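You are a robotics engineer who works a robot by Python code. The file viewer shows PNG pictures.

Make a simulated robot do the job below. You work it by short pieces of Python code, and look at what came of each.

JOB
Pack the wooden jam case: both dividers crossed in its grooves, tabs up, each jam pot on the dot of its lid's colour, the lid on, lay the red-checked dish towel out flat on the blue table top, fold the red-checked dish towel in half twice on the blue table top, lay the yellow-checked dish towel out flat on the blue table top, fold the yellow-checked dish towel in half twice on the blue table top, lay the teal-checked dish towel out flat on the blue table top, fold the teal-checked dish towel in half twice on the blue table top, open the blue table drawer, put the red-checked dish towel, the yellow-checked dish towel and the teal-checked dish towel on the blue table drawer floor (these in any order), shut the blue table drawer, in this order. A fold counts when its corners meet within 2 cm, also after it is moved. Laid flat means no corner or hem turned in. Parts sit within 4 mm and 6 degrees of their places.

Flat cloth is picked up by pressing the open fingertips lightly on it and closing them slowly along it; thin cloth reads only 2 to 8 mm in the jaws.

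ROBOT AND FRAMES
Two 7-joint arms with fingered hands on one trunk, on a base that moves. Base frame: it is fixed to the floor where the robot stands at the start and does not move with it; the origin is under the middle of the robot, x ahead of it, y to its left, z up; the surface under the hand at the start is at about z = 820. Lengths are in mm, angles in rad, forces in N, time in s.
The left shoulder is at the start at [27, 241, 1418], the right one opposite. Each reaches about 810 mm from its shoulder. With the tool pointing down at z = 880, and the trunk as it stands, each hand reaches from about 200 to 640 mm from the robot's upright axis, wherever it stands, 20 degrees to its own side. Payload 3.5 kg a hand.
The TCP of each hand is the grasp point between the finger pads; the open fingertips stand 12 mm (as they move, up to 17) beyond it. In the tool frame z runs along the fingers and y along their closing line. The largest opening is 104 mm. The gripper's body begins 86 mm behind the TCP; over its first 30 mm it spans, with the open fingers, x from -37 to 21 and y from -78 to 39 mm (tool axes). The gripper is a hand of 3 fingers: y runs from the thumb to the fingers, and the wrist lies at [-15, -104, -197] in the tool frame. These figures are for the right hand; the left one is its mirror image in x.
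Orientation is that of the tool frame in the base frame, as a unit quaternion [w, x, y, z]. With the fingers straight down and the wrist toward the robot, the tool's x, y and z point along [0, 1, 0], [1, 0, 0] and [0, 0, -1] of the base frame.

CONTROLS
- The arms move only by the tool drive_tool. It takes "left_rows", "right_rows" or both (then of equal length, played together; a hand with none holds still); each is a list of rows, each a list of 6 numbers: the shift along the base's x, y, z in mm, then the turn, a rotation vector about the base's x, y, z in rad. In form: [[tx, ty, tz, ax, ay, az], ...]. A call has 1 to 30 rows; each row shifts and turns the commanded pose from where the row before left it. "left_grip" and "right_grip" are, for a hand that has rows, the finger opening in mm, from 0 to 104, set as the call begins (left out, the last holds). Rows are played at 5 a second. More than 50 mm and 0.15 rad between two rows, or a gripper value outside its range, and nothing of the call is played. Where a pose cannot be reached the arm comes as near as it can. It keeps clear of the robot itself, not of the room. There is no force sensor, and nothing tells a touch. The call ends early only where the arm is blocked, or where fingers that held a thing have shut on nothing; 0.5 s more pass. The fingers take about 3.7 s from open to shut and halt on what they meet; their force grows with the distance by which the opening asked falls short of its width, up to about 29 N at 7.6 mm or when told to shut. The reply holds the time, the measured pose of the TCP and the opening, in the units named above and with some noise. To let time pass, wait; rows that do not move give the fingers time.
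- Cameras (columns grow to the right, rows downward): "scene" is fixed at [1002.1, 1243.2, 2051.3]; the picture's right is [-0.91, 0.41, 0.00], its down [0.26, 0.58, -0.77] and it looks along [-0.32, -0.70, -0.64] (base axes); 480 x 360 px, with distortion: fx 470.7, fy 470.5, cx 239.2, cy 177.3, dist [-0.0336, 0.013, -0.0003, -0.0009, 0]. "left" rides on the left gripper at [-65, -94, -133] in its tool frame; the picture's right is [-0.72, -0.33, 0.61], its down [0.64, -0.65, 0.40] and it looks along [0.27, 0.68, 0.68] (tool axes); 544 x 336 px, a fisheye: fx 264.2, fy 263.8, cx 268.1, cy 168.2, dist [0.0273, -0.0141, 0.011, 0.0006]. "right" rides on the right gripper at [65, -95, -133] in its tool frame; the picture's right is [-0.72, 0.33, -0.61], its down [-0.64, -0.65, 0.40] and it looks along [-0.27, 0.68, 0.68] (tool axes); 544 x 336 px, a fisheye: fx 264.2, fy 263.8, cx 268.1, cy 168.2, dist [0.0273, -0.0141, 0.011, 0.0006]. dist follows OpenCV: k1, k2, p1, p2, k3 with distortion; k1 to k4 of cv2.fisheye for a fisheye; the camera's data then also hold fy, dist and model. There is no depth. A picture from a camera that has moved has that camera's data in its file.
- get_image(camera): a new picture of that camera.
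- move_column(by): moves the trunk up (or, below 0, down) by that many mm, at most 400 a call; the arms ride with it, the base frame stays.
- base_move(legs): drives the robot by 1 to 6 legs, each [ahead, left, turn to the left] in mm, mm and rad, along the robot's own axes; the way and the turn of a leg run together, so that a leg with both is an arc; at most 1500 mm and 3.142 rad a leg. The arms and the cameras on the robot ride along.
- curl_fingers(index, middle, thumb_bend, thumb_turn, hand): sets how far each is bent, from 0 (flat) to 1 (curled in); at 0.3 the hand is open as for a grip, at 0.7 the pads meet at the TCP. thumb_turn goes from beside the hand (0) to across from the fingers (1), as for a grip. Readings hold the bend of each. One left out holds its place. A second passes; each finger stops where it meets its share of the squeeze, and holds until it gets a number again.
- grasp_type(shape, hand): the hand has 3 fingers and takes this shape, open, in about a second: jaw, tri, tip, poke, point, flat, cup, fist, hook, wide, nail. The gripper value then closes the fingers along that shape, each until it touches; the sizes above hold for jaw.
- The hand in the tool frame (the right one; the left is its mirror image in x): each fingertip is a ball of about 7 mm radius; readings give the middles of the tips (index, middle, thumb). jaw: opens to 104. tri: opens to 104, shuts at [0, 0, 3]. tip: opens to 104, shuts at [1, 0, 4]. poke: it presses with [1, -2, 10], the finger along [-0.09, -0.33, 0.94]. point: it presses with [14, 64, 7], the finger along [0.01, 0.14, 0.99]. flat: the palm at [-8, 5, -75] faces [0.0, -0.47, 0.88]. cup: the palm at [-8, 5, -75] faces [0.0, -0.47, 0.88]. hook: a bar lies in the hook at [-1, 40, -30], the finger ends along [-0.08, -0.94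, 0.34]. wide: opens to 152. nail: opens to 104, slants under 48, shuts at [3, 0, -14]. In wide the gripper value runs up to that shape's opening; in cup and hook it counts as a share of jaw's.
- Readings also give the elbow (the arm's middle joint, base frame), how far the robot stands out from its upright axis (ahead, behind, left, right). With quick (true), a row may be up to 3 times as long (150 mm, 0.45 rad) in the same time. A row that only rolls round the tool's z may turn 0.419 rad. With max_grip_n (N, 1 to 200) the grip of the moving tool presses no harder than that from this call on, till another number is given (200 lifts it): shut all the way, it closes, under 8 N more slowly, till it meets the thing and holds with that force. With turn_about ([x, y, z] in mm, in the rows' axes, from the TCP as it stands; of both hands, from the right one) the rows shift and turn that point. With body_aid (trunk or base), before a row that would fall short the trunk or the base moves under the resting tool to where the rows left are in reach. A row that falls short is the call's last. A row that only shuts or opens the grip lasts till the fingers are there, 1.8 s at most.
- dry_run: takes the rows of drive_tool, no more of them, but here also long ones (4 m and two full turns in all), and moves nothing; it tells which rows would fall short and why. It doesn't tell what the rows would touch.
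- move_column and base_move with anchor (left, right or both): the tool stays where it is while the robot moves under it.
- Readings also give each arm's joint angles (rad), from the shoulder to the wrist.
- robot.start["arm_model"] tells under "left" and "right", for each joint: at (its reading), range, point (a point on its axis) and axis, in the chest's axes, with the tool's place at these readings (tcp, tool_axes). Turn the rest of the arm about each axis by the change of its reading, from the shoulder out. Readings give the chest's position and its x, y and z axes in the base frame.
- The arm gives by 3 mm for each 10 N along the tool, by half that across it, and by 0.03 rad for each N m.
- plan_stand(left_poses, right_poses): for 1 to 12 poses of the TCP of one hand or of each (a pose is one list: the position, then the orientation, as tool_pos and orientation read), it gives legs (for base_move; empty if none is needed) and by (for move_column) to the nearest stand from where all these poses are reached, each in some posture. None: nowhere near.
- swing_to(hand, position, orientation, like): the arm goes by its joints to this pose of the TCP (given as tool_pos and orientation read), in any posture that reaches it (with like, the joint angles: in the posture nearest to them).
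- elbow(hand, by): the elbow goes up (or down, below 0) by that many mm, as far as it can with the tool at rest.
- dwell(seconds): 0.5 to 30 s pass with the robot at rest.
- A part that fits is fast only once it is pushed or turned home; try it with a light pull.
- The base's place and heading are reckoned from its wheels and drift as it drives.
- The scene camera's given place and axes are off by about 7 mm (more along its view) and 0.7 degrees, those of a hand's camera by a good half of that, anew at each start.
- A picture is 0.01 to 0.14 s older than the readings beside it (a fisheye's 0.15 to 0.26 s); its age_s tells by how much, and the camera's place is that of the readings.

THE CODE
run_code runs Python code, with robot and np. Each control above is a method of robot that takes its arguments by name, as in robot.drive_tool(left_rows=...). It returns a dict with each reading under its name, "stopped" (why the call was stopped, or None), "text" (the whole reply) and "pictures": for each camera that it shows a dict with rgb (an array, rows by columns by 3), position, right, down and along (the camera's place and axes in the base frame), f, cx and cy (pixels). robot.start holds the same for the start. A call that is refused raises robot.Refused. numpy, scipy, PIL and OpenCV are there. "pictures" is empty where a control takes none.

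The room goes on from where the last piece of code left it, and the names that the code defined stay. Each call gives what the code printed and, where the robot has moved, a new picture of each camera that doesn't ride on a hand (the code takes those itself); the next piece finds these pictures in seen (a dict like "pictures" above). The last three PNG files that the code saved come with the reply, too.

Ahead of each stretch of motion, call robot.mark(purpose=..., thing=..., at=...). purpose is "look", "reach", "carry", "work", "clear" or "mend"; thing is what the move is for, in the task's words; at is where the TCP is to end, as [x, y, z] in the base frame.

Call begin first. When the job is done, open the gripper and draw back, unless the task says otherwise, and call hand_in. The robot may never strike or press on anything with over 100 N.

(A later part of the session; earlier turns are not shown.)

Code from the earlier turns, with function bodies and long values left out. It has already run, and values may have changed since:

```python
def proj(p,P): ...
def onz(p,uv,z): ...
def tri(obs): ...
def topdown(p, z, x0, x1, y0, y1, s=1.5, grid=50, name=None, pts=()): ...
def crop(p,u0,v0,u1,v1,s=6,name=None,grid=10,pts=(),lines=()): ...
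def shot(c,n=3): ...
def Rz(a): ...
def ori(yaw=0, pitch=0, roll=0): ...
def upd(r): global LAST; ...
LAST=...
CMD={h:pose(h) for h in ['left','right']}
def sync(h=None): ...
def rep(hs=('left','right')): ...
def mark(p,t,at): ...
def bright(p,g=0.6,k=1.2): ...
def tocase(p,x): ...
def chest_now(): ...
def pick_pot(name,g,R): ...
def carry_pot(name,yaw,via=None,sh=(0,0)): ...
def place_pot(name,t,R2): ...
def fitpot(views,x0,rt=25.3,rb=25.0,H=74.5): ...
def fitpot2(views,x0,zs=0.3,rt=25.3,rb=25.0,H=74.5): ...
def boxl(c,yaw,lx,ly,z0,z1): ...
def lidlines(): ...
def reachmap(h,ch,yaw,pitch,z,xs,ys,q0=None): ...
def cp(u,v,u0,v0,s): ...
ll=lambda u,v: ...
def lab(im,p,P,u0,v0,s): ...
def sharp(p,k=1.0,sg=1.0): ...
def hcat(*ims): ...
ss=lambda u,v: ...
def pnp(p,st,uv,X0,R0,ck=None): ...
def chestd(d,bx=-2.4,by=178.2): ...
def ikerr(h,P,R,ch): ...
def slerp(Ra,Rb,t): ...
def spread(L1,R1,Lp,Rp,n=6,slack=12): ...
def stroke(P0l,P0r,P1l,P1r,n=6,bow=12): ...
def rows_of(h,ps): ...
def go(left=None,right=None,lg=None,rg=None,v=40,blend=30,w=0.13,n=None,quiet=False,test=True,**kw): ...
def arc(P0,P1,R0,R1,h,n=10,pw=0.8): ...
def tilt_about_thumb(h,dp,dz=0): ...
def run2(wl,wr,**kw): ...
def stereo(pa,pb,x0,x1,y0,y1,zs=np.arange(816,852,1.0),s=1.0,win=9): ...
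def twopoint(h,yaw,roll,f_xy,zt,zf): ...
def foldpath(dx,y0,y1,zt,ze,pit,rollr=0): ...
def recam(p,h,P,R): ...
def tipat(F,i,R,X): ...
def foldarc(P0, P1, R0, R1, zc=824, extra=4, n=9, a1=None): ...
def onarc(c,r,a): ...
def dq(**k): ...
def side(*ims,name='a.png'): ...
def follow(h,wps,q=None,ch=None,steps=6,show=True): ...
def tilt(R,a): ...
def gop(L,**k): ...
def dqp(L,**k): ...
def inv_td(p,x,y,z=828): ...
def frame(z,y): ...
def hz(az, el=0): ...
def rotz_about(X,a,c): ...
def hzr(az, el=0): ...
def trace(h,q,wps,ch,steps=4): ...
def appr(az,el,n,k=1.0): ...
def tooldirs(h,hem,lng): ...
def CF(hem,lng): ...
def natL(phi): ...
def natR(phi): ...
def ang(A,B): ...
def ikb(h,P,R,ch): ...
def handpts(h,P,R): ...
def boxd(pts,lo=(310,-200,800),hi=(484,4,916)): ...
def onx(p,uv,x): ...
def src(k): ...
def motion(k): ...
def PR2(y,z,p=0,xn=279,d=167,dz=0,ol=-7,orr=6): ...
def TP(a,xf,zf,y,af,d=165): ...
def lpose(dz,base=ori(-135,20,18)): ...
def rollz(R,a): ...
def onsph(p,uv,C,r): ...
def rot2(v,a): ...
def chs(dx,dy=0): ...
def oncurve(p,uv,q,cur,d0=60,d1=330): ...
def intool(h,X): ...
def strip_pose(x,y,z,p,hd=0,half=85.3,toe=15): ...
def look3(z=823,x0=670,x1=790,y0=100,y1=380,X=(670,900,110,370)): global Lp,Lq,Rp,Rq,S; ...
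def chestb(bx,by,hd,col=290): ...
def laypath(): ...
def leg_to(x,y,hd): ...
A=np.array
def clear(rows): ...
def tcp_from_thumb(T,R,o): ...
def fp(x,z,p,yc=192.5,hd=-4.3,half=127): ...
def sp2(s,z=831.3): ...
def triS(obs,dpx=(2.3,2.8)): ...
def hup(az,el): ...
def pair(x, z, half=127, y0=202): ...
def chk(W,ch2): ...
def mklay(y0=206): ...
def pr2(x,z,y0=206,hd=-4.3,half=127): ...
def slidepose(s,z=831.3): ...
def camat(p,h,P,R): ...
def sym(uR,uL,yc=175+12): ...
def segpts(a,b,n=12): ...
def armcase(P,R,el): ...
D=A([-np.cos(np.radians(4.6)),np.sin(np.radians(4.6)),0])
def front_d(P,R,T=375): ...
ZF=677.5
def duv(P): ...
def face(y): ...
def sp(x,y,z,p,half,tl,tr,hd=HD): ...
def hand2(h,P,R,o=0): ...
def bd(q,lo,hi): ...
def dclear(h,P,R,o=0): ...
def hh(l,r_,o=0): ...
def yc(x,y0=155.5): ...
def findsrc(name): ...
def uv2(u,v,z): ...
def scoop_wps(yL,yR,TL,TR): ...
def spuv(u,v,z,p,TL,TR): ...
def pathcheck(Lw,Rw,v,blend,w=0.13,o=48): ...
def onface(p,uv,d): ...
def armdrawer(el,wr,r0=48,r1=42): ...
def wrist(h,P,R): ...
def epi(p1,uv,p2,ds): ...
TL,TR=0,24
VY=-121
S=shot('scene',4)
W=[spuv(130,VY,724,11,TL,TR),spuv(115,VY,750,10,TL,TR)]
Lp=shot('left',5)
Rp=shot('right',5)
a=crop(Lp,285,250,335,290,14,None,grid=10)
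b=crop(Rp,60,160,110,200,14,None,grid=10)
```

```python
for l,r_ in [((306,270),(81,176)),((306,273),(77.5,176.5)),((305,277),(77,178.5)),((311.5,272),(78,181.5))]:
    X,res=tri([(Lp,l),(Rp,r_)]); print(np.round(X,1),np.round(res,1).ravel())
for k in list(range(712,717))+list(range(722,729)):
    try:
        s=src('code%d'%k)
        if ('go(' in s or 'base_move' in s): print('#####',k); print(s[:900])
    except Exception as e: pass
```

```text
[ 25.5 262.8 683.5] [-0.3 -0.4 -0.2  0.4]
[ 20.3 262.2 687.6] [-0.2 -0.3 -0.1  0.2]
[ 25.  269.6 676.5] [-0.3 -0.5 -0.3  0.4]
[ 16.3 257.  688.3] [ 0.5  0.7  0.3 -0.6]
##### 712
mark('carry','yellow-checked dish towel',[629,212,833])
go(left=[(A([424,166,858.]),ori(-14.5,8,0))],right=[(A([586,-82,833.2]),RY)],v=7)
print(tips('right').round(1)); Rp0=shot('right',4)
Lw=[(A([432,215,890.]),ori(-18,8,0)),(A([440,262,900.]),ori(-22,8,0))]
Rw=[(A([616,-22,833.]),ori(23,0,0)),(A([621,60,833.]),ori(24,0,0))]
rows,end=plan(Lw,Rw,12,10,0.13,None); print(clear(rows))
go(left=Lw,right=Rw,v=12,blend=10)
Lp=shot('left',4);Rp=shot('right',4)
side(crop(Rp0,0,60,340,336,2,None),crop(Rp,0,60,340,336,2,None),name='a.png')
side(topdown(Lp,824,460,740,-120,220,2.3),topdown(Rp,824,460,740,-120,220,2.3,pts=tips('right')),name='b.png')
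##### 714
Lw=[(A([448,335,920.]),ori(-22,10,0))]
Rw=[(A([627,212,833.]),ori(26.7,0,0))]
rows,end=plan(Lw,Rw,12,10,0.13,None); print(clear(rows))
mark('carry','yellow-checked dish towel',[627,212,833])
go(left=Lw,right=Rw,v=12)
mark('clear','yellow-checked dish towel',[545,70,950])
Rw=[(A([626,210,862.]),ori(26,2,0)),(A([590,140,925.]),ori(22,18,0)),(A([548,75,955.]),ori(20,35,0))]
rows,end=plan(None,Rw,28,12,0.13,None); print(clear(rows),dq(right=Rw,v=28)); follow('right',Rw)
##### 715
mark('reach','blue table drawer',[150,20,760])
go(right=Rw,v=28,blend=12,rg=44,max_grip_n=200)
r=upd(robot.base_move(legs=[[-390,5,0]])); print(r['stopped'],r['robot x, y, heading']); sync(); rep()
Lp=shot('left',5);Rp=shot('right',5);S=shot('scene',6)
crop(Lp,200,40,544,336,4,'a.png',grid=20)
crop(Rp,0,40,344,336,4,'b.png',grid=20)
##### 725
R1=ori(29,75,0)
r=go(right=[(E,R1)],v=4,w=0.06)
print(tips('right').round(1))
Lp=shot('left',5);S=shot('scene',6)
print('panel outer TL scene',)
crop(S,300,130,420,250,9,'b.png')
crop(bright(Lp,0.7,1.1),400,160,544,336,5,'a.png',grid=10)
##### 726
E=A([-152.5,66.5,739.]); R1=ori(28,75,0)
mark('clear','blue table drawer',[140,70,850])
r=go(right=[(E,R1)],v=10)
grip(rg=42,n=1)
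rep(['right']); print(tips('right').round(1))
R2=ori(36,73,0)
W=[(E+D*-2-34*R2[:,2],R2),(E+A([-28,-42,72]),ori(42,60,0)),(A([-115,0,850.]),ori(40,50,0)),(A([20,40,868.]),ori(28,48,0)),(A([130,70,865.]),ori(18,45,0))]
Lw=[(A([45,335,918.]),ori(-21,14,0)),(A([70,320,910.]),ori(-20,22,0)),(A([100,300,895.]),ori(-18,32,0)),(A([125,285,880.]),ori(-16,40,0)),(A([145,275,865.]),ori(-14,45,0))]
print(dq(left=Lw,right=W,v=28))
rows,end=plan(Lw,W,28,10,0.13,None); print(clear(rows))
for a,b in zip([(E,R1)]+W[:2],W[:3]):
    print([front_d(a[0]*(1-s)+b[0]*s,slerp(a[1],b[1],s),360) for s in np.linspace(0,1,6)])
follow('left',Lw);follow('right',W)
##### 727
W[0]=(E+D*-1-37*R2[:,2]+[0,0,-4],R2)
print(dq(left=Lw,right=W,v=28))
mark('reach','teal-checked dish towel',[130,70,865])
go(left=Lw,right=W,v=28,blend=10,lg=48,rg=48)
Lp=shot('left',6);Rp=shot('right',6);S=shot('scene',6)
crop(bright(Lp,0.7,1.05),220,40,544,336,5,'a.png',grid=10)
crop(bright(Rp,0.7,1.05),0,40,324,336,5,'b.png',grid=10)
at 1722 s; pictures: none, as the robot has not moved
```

```python
for uv,zs in (((305,277),(679,684)),((311.5,272),(681,686)),((306,273),(683,688)),((306,270),(685,690))): print([onz(Lp,uv,z).round(1) for z in zs])
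bx,by,bh=LAST['robot x, y, heading']; B1=A([-445,137,0.]); H1=-0.4
def pre(P,R):
    dR=Rz(np.degrees(bh)-H1); return A([bx,by,0])+dR@(A(P,float)-B1), dR@R
Rt=pre((-95,10,855),ori(36,48,0)); Lt=pre((10,370,905),ori(-18,14,0))
print(Rt[0].round(),Lt[0].round())
Lw=[(A([35,238,810.]),ori(-6,11,0)),(A([45,255,870.]),ori(-12,12,0)),Lt]
Rw=[(A([22,85,810.]),ori(0,16,18)),(A([5,25,852.]),ori(15,32,8)),Rt]
pathcheck(Lw,Rw,22,15,o=44); print(dq(left=Lw,right=Rw,v=22))
ch=chest_now()
for h,wp in (('left',Lw),('right',Rw)):
    for w,(qq,e,el) in zip(wp,trace(h,A(LAST[h+'_joint angles']),[CMD[h]]+wp,ch)): print(h,qq,round(e,1),el.round(),armdrawer(el,wrist(h,*w)))
```

```text
[array([ 22.9, 268.4, 679. ]), array([ 19.8, 266.1, 684. ])]
[array([ 21.7, 260.2, 681. ]), array([ 18.5, 258.1, 686. ])]
[array([ 23. , 264.2, 683. ]), array([ 19.8, 261.9, 688. ])]
[array([ 24. , 262.1, 685. ]), array([ 20.8, 259.9, 690. ])]
[-49. -83. 855.] [ 87. 266. 905.]
L33/F42/h27 L34/F56/h31 L42/F66/h35 L53/F75/h50 L61/F76/h83 L72/F79/h118 L85/F83/h154 L93/F80/h190 L98/F74/h216 L103/F69/h236 L108/F64/h258 L113/F59/h281 L118/F56/h302 L120/F54/h311
left hand would fall short: row 4, 5, 6, 7 (row 4: joint 4 at its end (1 is at the shoulder); short by 16.0 mm and 0.017 rad; another posture of the arm reaches the last pose; with body_aid the robot  | right hand would fall short: row 10, 11 (row 10: joint 4 at its end (1 is at the shoulder); short by 21.0 mm and 0.052 rad; another posture of the arm reaches the last pose; with body_aid the robot lo
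left [ 0.5   0.92 -0.9   2.48  0.04 -1.46  1.17] 12.7 [-181.  526.  940.] {'L': 167, 'R': 442, 'F': 146}
left [ 0.33 -0.37  0.26  2.48 -0.02 -1.82 -0.52] 32.4 [-223.  200.  849.] {'L': 132, 'R': 340, 'F': 80}
left [ 0.52 -0.37  0.43  2.48  0.15 -1.97 -0.71] 0.8 [-171.  200.  864.] {'L': 112, 'R': 334, 'F': 52}
right [ 0.65  0.31 -1.26  2.21 -0.25 -1.46  1.32] 0.0 [-189. -248.  864.] {'L': 303, 'R': 83, 'F': 56}
right [ 0.67  0.63 -1.35  2.46 -0.43 -1.27  1.22] 0.0 [-209. -335.  897.] {'L': 375, 'R': 132, 'F': 107}
right [-0.48  0.8  -0.27  2.48 -0.81 -0.13  1.2 ] 2.5 [-451. -372.  941.] {'L': 498, 'R': 138, 'F': 110}
at 1722 s; pictures: scene
```

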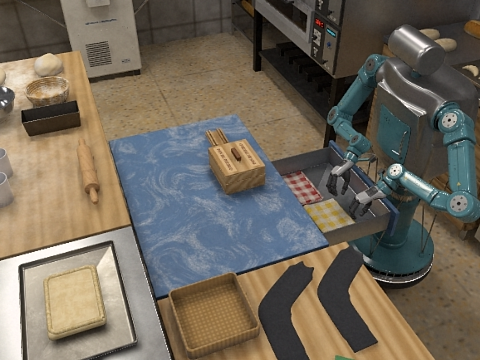

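```python
Rt=pre((-60,35,850),ori(32,50,0)); Lt=pre((90,350,890),ori(-15,22,0))
print(Rt[0].round(),Lt[0].round())
Lw=[(A([75,236,795.]),ori(-6,14,0)),(A([125,240,850.]),ori(-12,18,0)),Lt]
Rw=[(A([35,85,805.]),ori(0,17,18)),(A([25,20,845.]),ori(14,34,8)),Rt]
pathcheck(Lw,Rw,22,15,o=44); print(dq(left=Lw,right=Rw,v=22))
ch=chest_now()
for h,wp in (('left',Lw),('right',Rw)):
    for w,(qq,e,el) in zip(wp,trace(h,A(LAST[h+'_joint angles']),[CMD[h]]+wp,ch)): print(h,qq,round(e,1),el.round(),armdrawer(el,wrist(h,*w)))
    if h=='right': qR=qq
ch1=chestb(-445,137,H1,290)
R1=ori(28,75,0); R2=ori(36,73,0); E=A([-152.5,66.5,739.])
wp=[(A([-60,35,850.]),ori(32,50,0)),(A([-115,15,848.]),ori(40,52,0)),(E+A([-28,-42,72]),ori(42,60,0)),(E+D*-1-37*R2[:,2]+[0,0,-4],R2),(E,R1),(E-D*150,ori(20,75,0)),(E-D*360,ori(10,75,0))]
for w,(qq,e,el) in zip(wp[1:],trace('right',qR,wp,ch1)): print(w[0].round(),qq,round(e,1),el.round())
```

```text
[-12. -61. 850.] [165. 239. 890.]
L32/F42/h28 L32/F55/h33 L34/F69/h40 L40/F80/h49 L46/F82/h79 L53/F84/h113 L63/F87/h145 L73/F88/h161 L80/F81/h180 T82/F73/h202 T82/F67/h226 T84/F61/h248 T85/F59/h257
every row is in reach
left [ 0.96  1.02 -1.42  2.39  0.01 -1.35  1.48] 0.0 [-128.  538.  998.] {'L': 153, 'R': 434, 'F': 137}
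left [ 1.11  1.09 -1.34  2.35  0.19 -1.17  1.34] 0.0 [-122.  550. 1032.] {'L': 195, 'R': 475, 'F': 187}
left [ 1.22  1.14 -1.31  2.25  0.34 -0.93  1.17] 0.0 [-122.  558. 1055.] {'L': 225, 'R': 512, 'F': 223}
right [ 0.66  0.31 -1.25  2.16 -0.25 -1.41  1.33] 0.0 [-186. -249.  866.] {'L': 297, 'R': 82, 'F': 56}
right [ 0.67  0.64 -1.33  2.4  -0.47 -1.2   1.26] 0.0 [-210. -338.  899.] {'L': 368, 'R': 124, 'F': 101}
right [ 0.47  1.09 -1.34  2.42 -1.18 -0.81  1.76] 0.0 [-291. -428.  969.] {'L': 457, 'R': 108, 'F': 86}
[-115.   15.  848.] [ 0.4   1.26 -1.41  2.44 -1.58 -0.75  2.08] 0.0 [-331. -383. 1009.]
[-180.   24.  811.] [ 0.27  1.15 -1.57  2.23 -2.04 -0.98  2.28] 0.0 [-349. -368.  975.]
[-180.   46.  746.] [ 0.23  0.8  -1.58  1.73 -2.23 -1.32  2.42] 0.0 [-352. -301.  894.]
[-152.   66.  739.] [ 0.21  0.65 -1.52  1.64 -2.17 -1.36  2.34] 0.0 [-355. -265.  867.]
[ -3.  54. 739.] [ 0.4   0.54 -1.36  1.48 -1.97 -1.23  2.41] 0.0 [-297. -236.  858.]
[206.  38. 739.] [ 0.78  0.15 -1.26  0.68 -1.88 -1.13  2.74] 0.0 [-184. -123.  876.]
at 1722 s; pictures: scene
```

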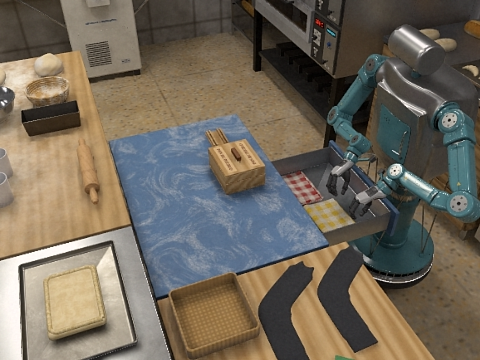

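```python
mark('reach','blue table drawer',[-152,66,739])
go(left=Lw,right=Rw,rg=44,v=22,blend=15,max_grip_n=200)
Lp=shot('left',6);Rp=shot('right',6);S=shot('scene',6)
C0=uv2(278,-24,683); ul=np.round(proj(Lp,C0)).astype(int).ravel(); ur=np.round(proj(Rp,C0)).astype(int).ravel(); print(ul,ur)
crop(bright(Lp,0.6,1.05),220,20,544,336,3,'a.png',grid=50); crop(bright(Rp,0.6,1.05),0,0,374,336,3,'b.png',grid=50)
crop(S,265,130,410,250,8,'c.png')
```

```text
t 1724.7 rows 13 stopped None
left [165.3 239.2 890.4] [-20.1  22.2  -0.3] w 24.8 err [ 0.6 -0.3  0.4] [-0.3 -0.  -0.2] q [1.24, 1.14, -1.32, 2.25, 0.34, -0.92, 1.18] elb [-122.0, 559.0, 1056.0]
right [-10.3 -61.9 849.3] [27.2 50.4 -0.1] w 43.7 err [ 1.8 -0.6 -0.7] [ 0.1 -0.4  0.1] q [0.46, 1.08, -1.32, 2.41, -1.19, -0.8, 1.77] elb [-293.0, -428.0, 968.0]
[383 306] [ 86 167]
at 1725 s; pictures: scene, a.png, b.png, c.png
```

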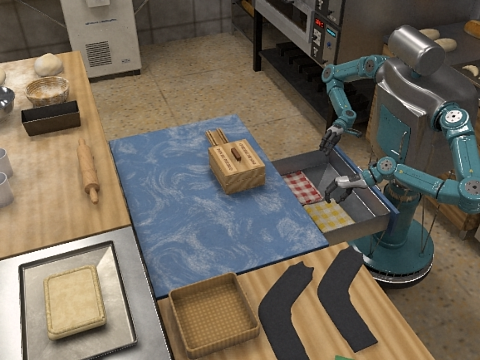

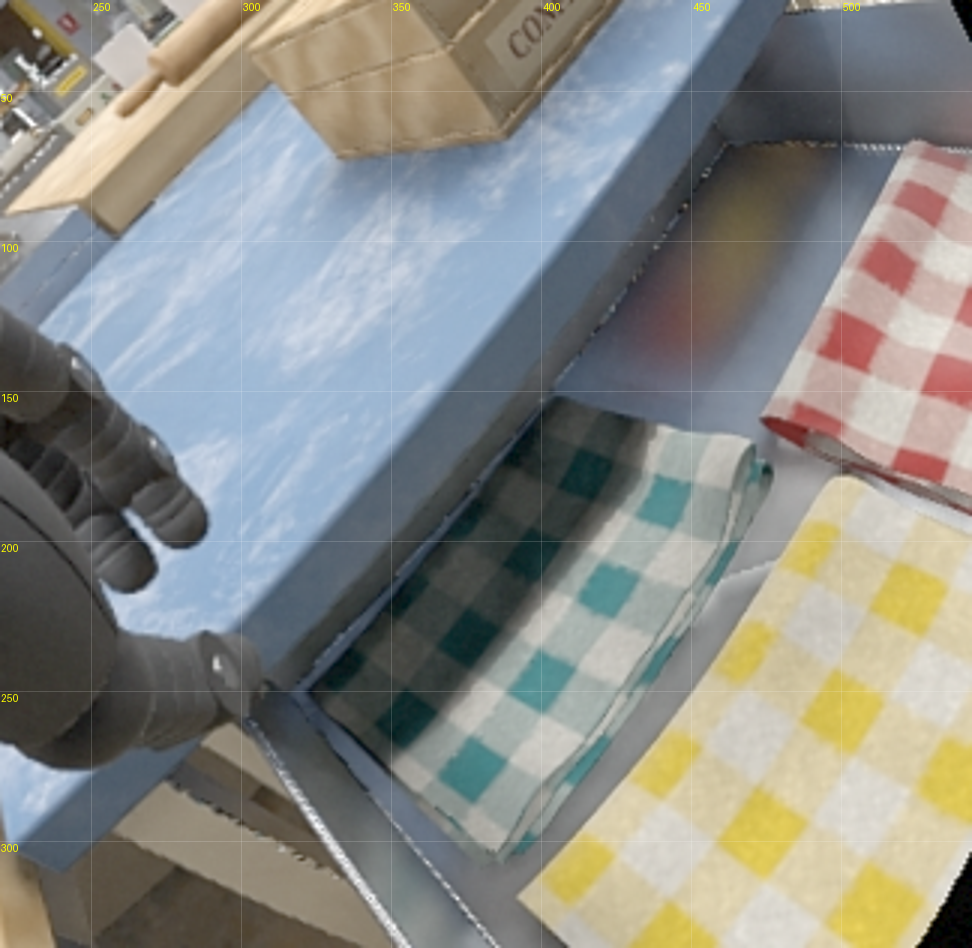

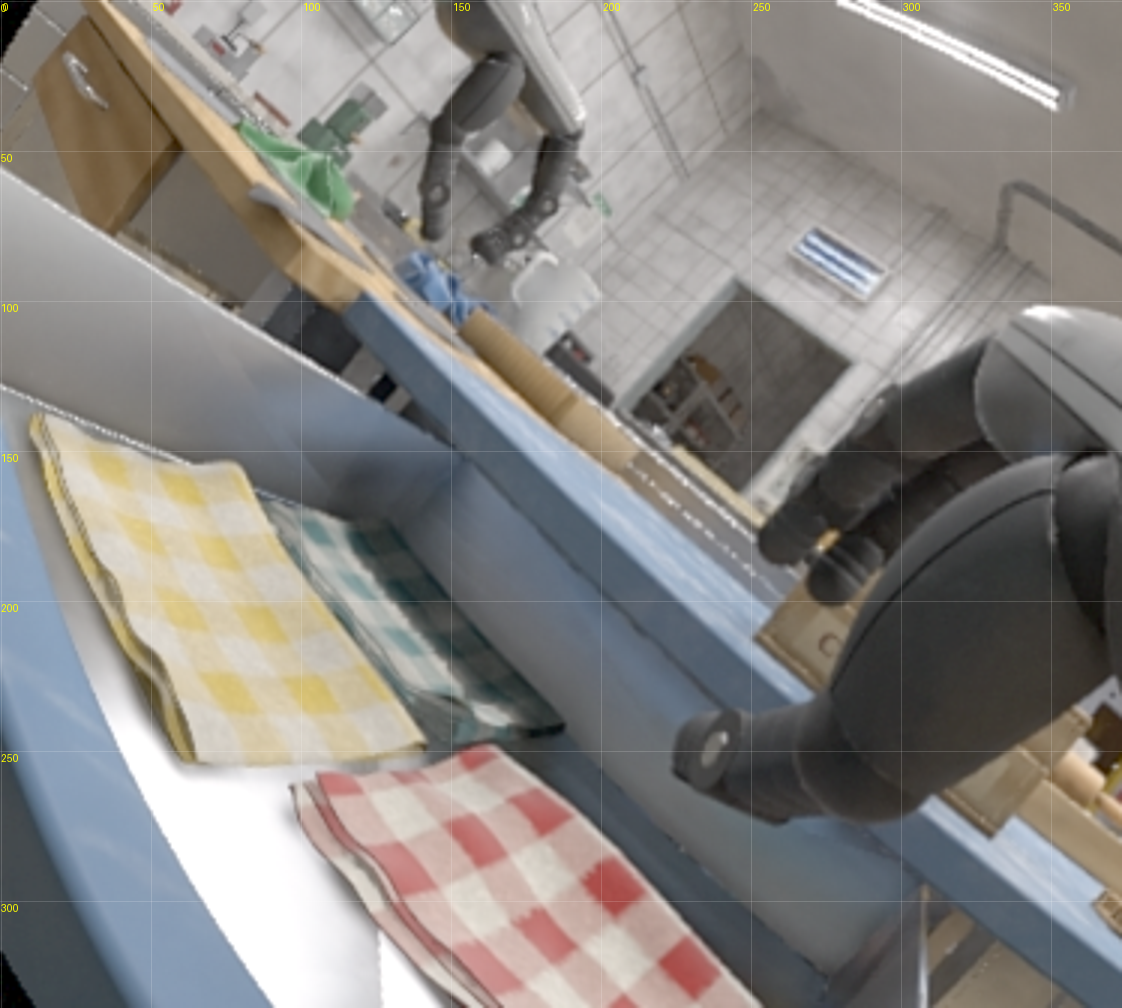

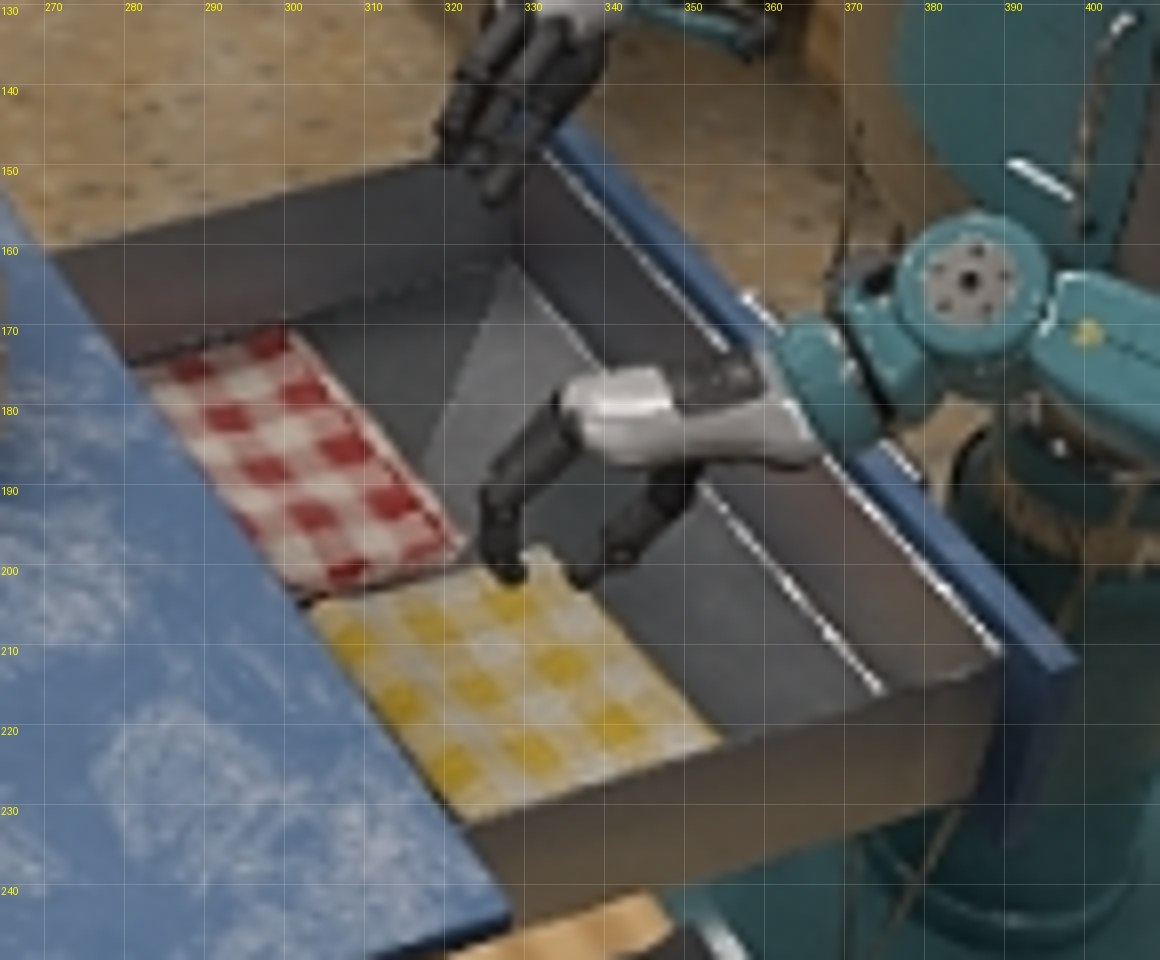

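```python
Lp=shot('left',10)
a=crop(Lp,360,280,410,320,16,None,grid=10)
b=topdown(bright(Lp,0.8,1.1),681,165,215,230,280,13,grid=10)
side(a,b,name='c.png')
```

```text
at 1725 s; pictures: c.png
```

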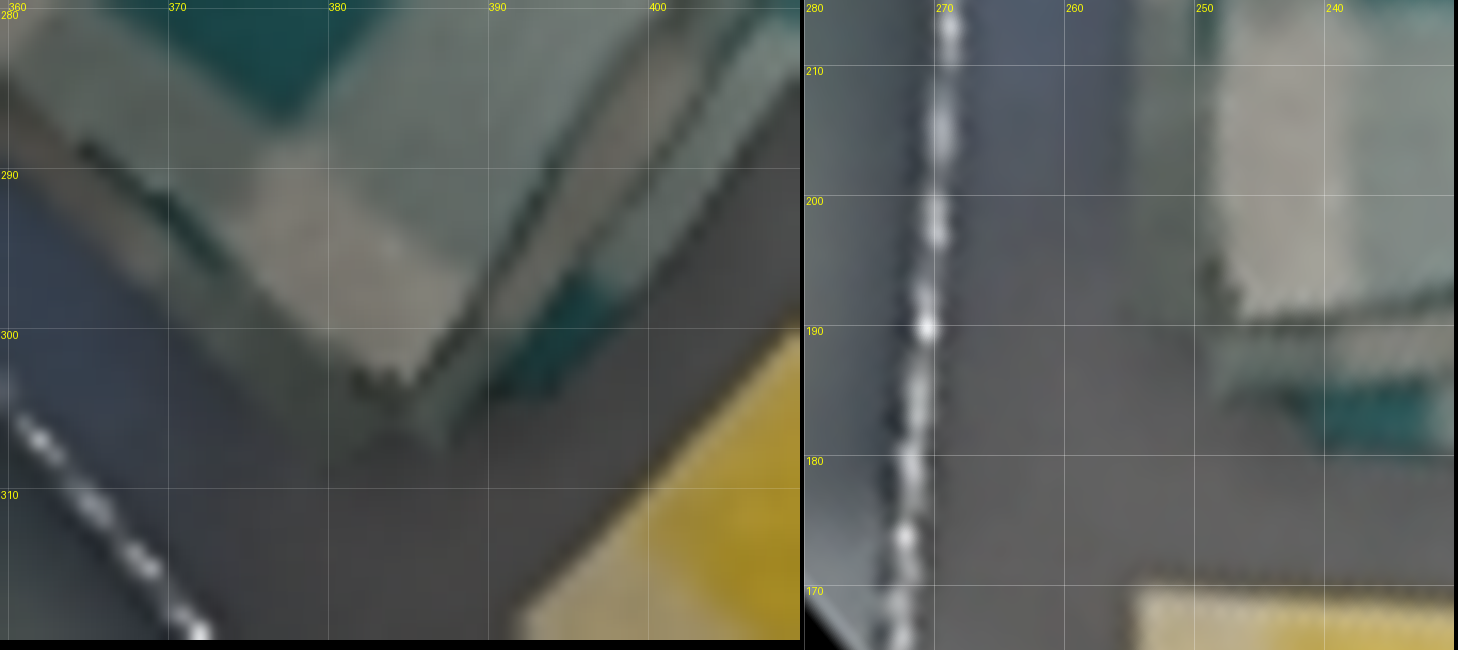

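```python
pRa,pLa=Rp,Lp
leg=leg_to(-447,137,-0.4); print(leg)
r=upd(robot.base_move(legs=[leg])); print(r['stopped'],r['t']); sync(); rep(); print(LAST['robot x, y, heading'], LAST['chest position'])
Lp=shot('left',6);Rp=shot('right',6);S=shot('scene',6)
model=[uv2(u,v,z) for u in range(0,446,40) for v in (0,) for z in (ZF,768)]+[uv2(u,-463,z) for u in range(0,446,40) for z in (ZF,768)]+[uv2(445,v,ZF) for v in range(-463,0,40)]+[(face(y),y,z) for y in range(-200,380,30) for z in (817.8,792)]+[uv2(u,v,783) for u in (0,-19) for v in range(-490,30,30)]
crop(bright(Lp,0.6,1.05),220,0,544,336,3,'a.png',grid=50,pts=model); crop(bright(Rp,0.6,1.05),0,0,374,336,3,'b.png',grid=50,pts=model)
```

```text
[-63.33291645829521, 60.10017310861124, 0.08701868299202269]
None 1725.6
left [ 85.7 352.9 891.3] [-14.9  22.3  -0.4] w 24.8 err [0. 0. 0.] [0. 0. 0.] q [1.24, 1.14, -1.32, 2.25, 0.34, -0.92, 1.18] elb [-227.0, 644.0, 1056.0]
right [-62.8  37.4 850.5] [32.4 50.4 -0.5] w 43.7 err [0. 0. 0.] [0. 0. 0.] q [0.46, 1.08, -1.32, 2.42, -1.19, -0.8, 1.76] elb [-310.0, -353.0, 967.0]
[-450.2, 138.6, 0.005] [-381.5, 142.3, 1129.9]
at 1726 s; pictures: scene, a.png, b.png
```

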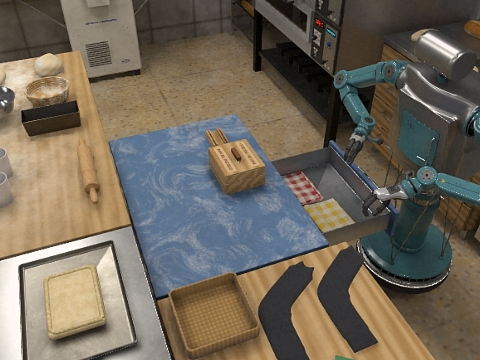

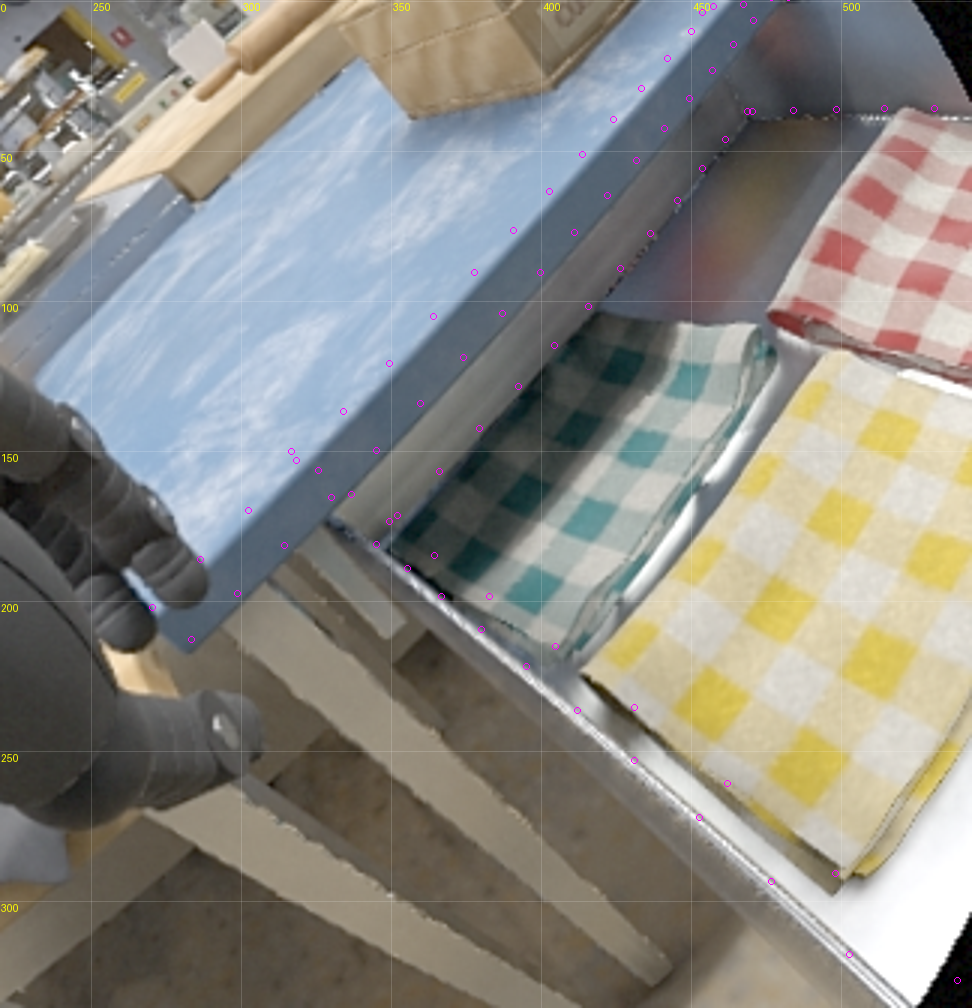

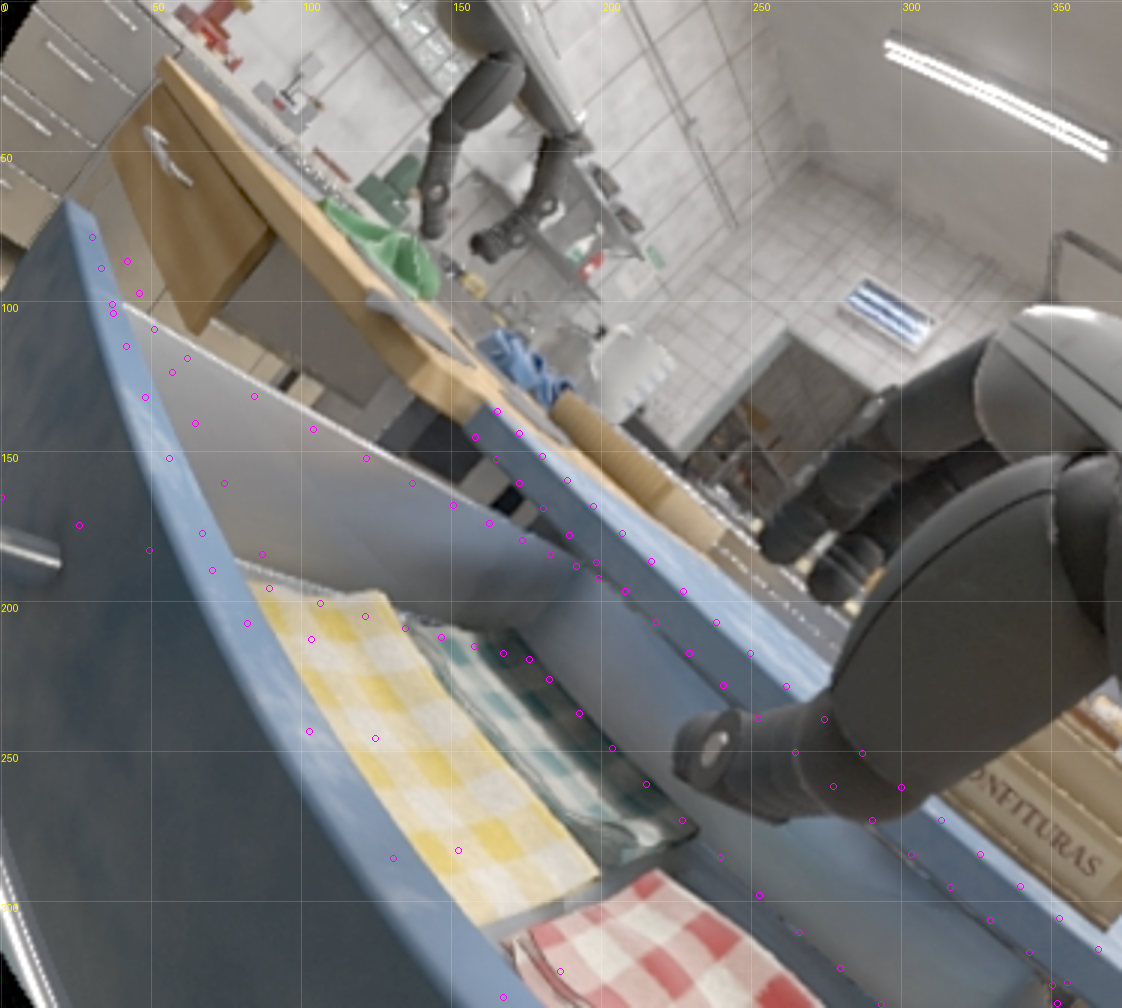

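```python
r=robot.get_image(camera='right'); print(r.get('robot x, y, heading'), r.get('right_tool_pos'), r['pictures']['right']['position'], Rp['position'])
Lp=shot('left',6);Rp=shot('right',6)
print('panel outer top',[duv(onz(Rp,uv,783)).round()[0] for uv in ((22,68),(43,160),(72,227),(112,290),(145,334))])
print('panel inner top',[duv(onz(Rp,uv,783)).round()[0] for uv in ((31,72),(57,147),(82,197),(125,262),(182,334))])
print('left wall top',[duv(onz(Rp,uv,768)).round()[0] for uv in ((41,101),(100,135),(170,177))],[duv(onz(Lp,uv,768)).round()[0] for uv in ((352,187),(420,245),(520,334))])
print('table edge',[(lambda X:(X.round(),round(X[0]-face(X[1]),1)))(onz(Lp,uv,817.8)) for uv in ((290,190),(380,95),(459,5))])
print('bar',[duv(onz(Rp,uv,741.5)).round()[0] for uv in ((1,291),(14,330))],[onz(Rp,uv,741.5).round() for uv in ((1,291),(14,330))],'post',onz(Rp,(19,186),741.5).round())
crop(bright(Rp,0.6,1.05),0,50,200,336,4,'b.png',grid=10)
```

```text
None None [-234.7    5.3  862.6] [-237.47    1.3   861.89]
panel outer top [array([-30.,  41., 783.]), array([ -37., -150.,  783.]), array([ -36., -210.,  783.]), array([ -34., -251.,  783.]), array([ -33., -277.,  783.])]
panel inner top [array([-13.,  51., 783.]), array([ -15., -120.,  783.]), array([ -14., -179.,  783.]), array([ -10., -234.,  783.]), array([ -10., -284.,  783.])]
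left wall top [array([ 10.,  19., 768.]), array([124.,  25., 768.]), array([311.,   4., 768.])] [array([295.,  12., 768.]), array([162.,  13., 768.]), array([ 46.,  12., 768.])]
table edge [(array([234., 340., 818.]), np.float64(-14.9)), (array([224., 169., 818.]), np.float64(-13.8)), (array([211., -63., 818.]), np.float64(-12.1))]
bar [array([ -66., -220.,  741.]), array([ -67., -242.,  741.])] [array([-170.,   81.,  742.]), array([-172.,   59.,  742.])] post [-125.  173.  742.]
at 1726 s; pictures: b.png
```

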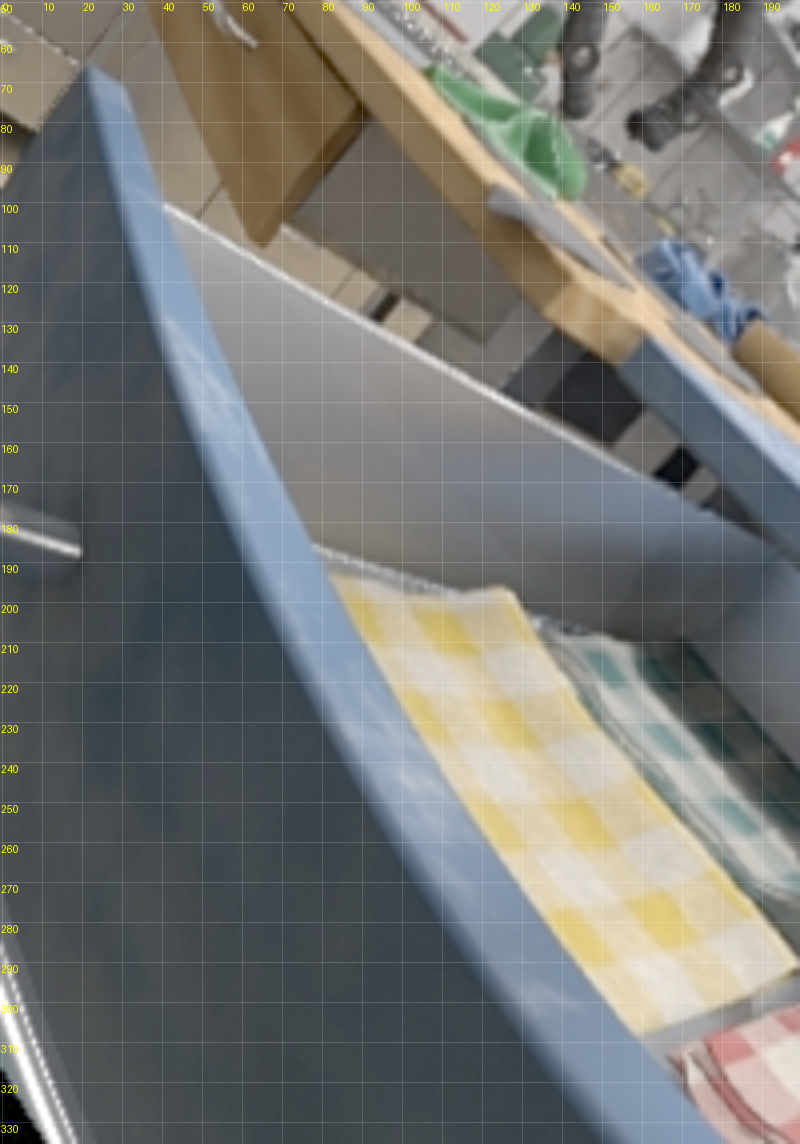

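```python
W=[(A([-115,18,848.]),ori(39,52,0)),(A([-165,20,832.]),ori(42,57,0))]
for P,R_ in W: print(dclear('right',P+A([14,-12,0]),R_,44),dclear('right',P,R_,44))
print(dq(right=W,v=22))
go(right=W,v=22,blend=12)
Lp=shot('left',6);Rp=shot('right',6)
print(LAST['robot x, y, heading'])
crop(bright(Lp,0.6,1.05),220,0,544,336,3,'a.png',grid=50,pts=model); crop(bright(Rp,0.6,1.05),0,0,374,336,3,'b.png',grid=20,pts=model)
```

```text
{'L': 282, 'R': 126, 'F': 33, 'T': 299, 'fl': 138} {'L': 271, 'R': 139, 'F': 33, 'T': 313, 'fl': 138}
{'L': 281, 'R': 135, 'F': 33, 'T': 348, 'fl': 121} {'L': 273, 'R': 151, 'F': 46, 'T': 363, 'fl': 121}
every row is in reach
t 1727.3 rows 7 stopped None
right [-163.7   18.5  831. ] [41.6 57.1  0.3] w 43.7 err [ 1.3 -1.5 -1. ] [ 0.2  0.  -0.1] q [0.24, 1.24, -1.46, 2.34, -1.94, -0.88, 2.26] elb [-350.0, -376.0, 1000.0]
[-450.2, 138.5, 0.003]
at 1727 s; pictures: scene, a.png, b.png
```

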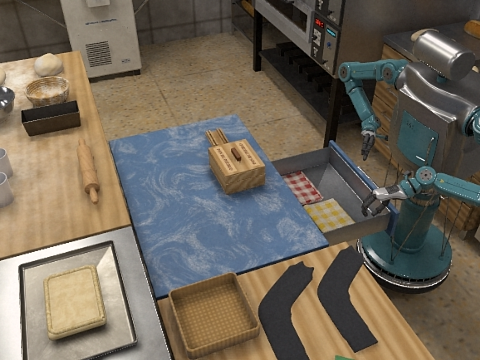

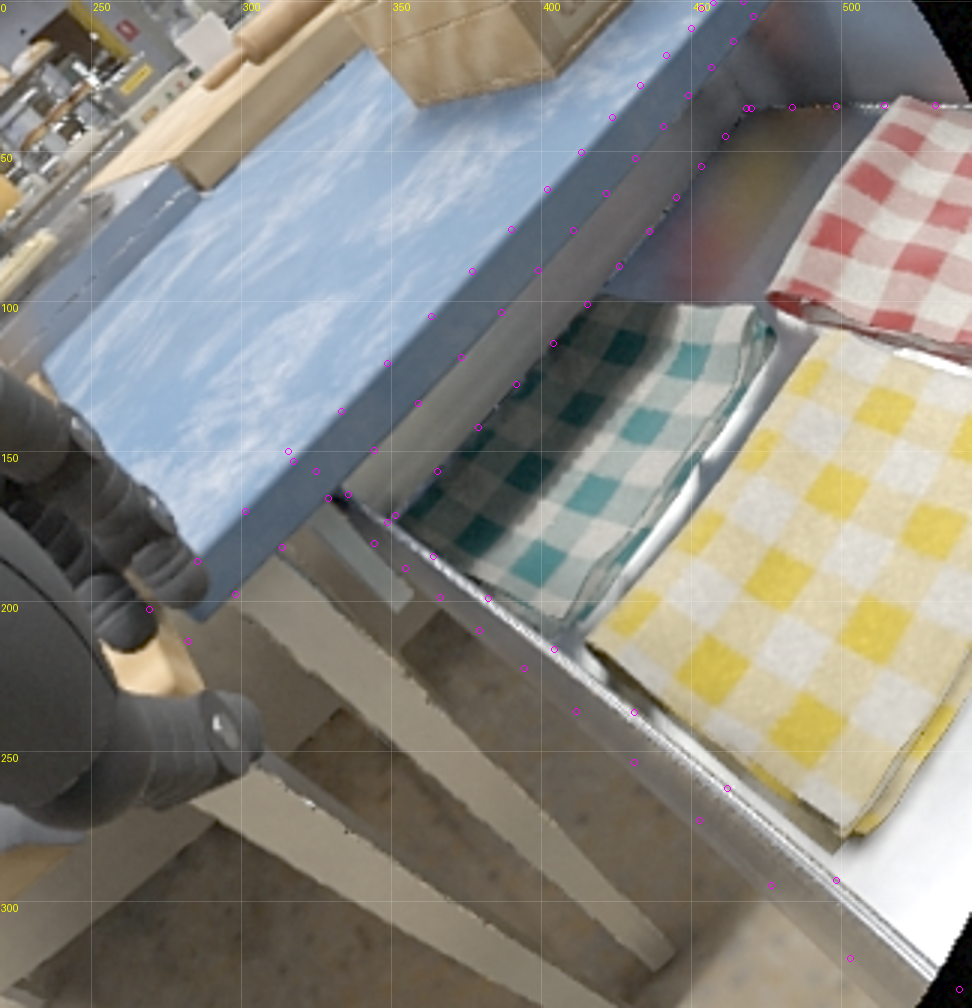

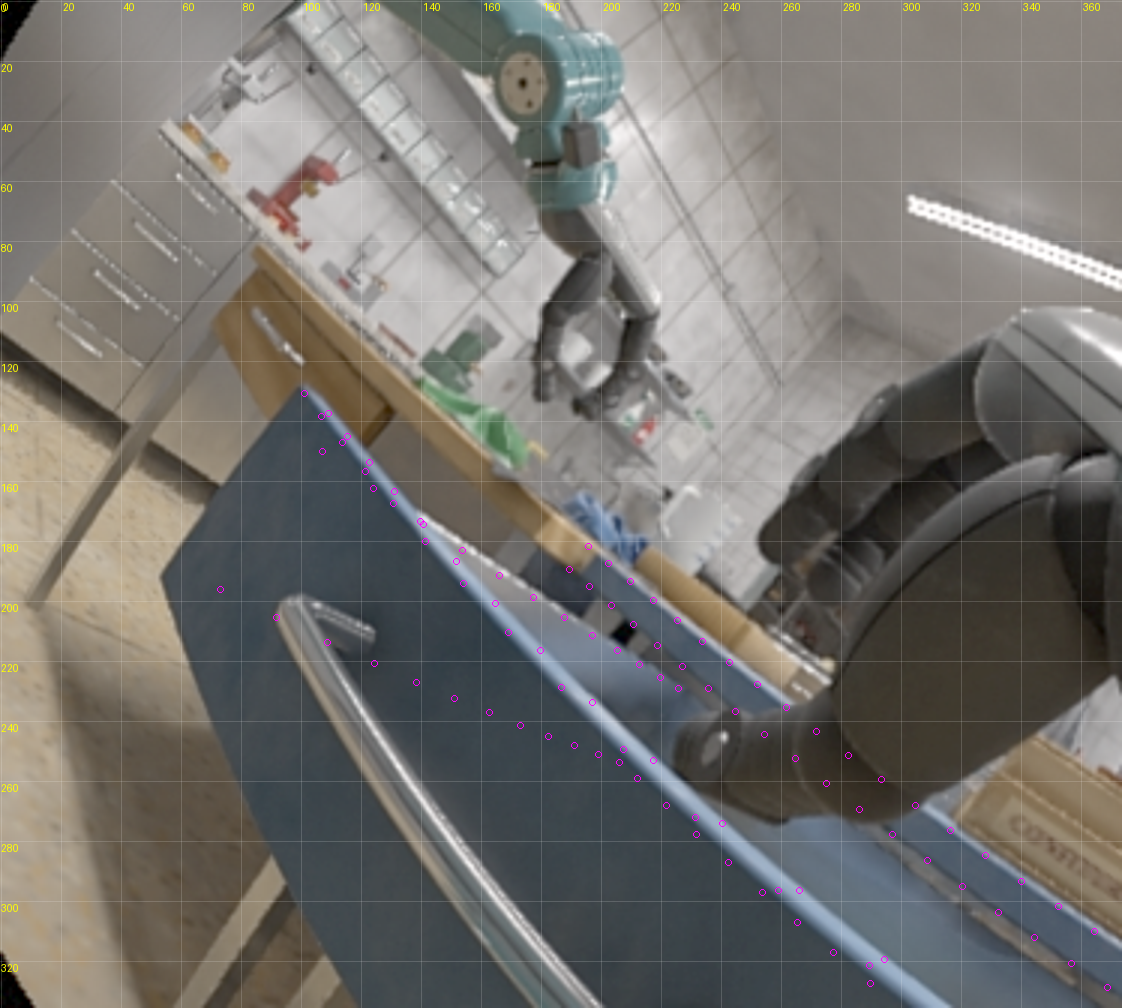

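```python
bp=[onz(Rp,uv,741.5) for uv in ((99,205),(124,254),(157,299),(188,335))]; print([b.round(1) for b in bp],[duv(b).round(1)[0] for b in bp])
print('panel outer top',[duv(onz(Rp,uv,783)).round()[0] for uv in ((100,128),(160,197),(226,267),(300,334))])
print('panel outer bottom',[duv(onz(Rp,uv,653)).round()[0] for uv in ((53,192),(80,270),(120,335))])
print('old bar',duv(A([-160,64,741.5])).round(1), duv(A([198,35,741.5])).round(1))
R1=ori(28,75,0); R2=ori(36,73,0); E=A([-152.5,66.5,739.])
W=[(E+A([-30,-42,68]),ori(42,61,0)),(E+D*1-38*R2[:,2]+[0,0,-4],R2),(E,R1)]
for a,b in zip([CMD['right']]+W[:2],W):
    print([front_d(a[0]*(1-s)+b[0]*s,slerp(a[1],b[1],s),360) for s in np.linspace(0,1,6)])
print(dq(right=W,v=14))
Wp=W+[(E-D*150,ori(20,75,0)),(E-D*368,ori(10,75,0))]
print(dq(right=Wp,v=30))
```

```text
[array([-156.4,  151.4,  741.5]), array([-170.6,   78.4,  741.5]), array([-173.4,   30.8,  741.5]), array([-174.9,   -2.4,  741.5])] [array([ -58.9, -148.7,  741.5]), array([ -67.3, -222.6,  741.5]), array([ -66.4, -270.2,  741.5]), array([ -65.3, -303.5,  741.5])]
panel outer top [array([-11.,  44., 783.]), array([  -5., -156.,  783.]), array([ -19., -274.,  783.]), array([ -30., -352.,  783.])]
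panel outer bottom [array([-15.,  35., 653.]), array([ -23., -141.,  653.]), array([ -17., -233.,  653.])]
old bar [[ -55.6 -236.1  741.5]] [[ 303.5 -236.9  741.5]]
[(54, 45), (49, 45), (45, 44), (40, 45), (36, 46), (33, 47)]
[(33, 47), (23, 45), (16, 40), (11, 39), (7, 40), (8, 41)]
[(8, 41), (5, 36), (6, 30), (8, 24), (8, 18), (6, 12)]
every row is in reach
every row is in reach
at 1727 s; pictures: scene
```

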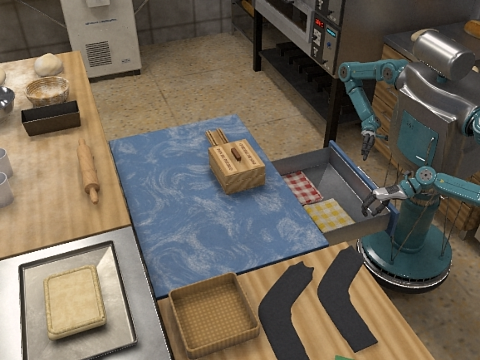

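```python
pR1=Rp
W=[(A([-196,20,800.]),ori(42,63,0))]
print(dq(right=W+[(A([-198,38,748.]),ori(38,72,0))],v=14))
go(right=W,v=14)
Rp=shot('right',6); S=shot('scene',8)
crop(bright(Rp,0.6,1.05),0,80,374,336,3,'b.png',grid=20)
side(crop(bright(pR1,0.6,1.05),80,185,140,240,12,None),crop(bright(Rp,0.6,1.05),80,150,160,230,9,None),name='a.png')
crop(S,335,140,410,225,12,'c.png')
```

```text
every row is in reach
t 1728.5 rows 5 stopped None
right [-194.2   18.8  799.3] [41.5 62.7  0.7] w 43.7 err [ 1.8 -1.2 -0.7] [0.1 0.4 0.1] q [0.19, 1.13, -1.53, 2.13, -2.16, -1.06, 2.38] elb [-359.0, -361.0, 971.0]
at 1729 s; pictures: scene, b.png, a.png, c.png
```

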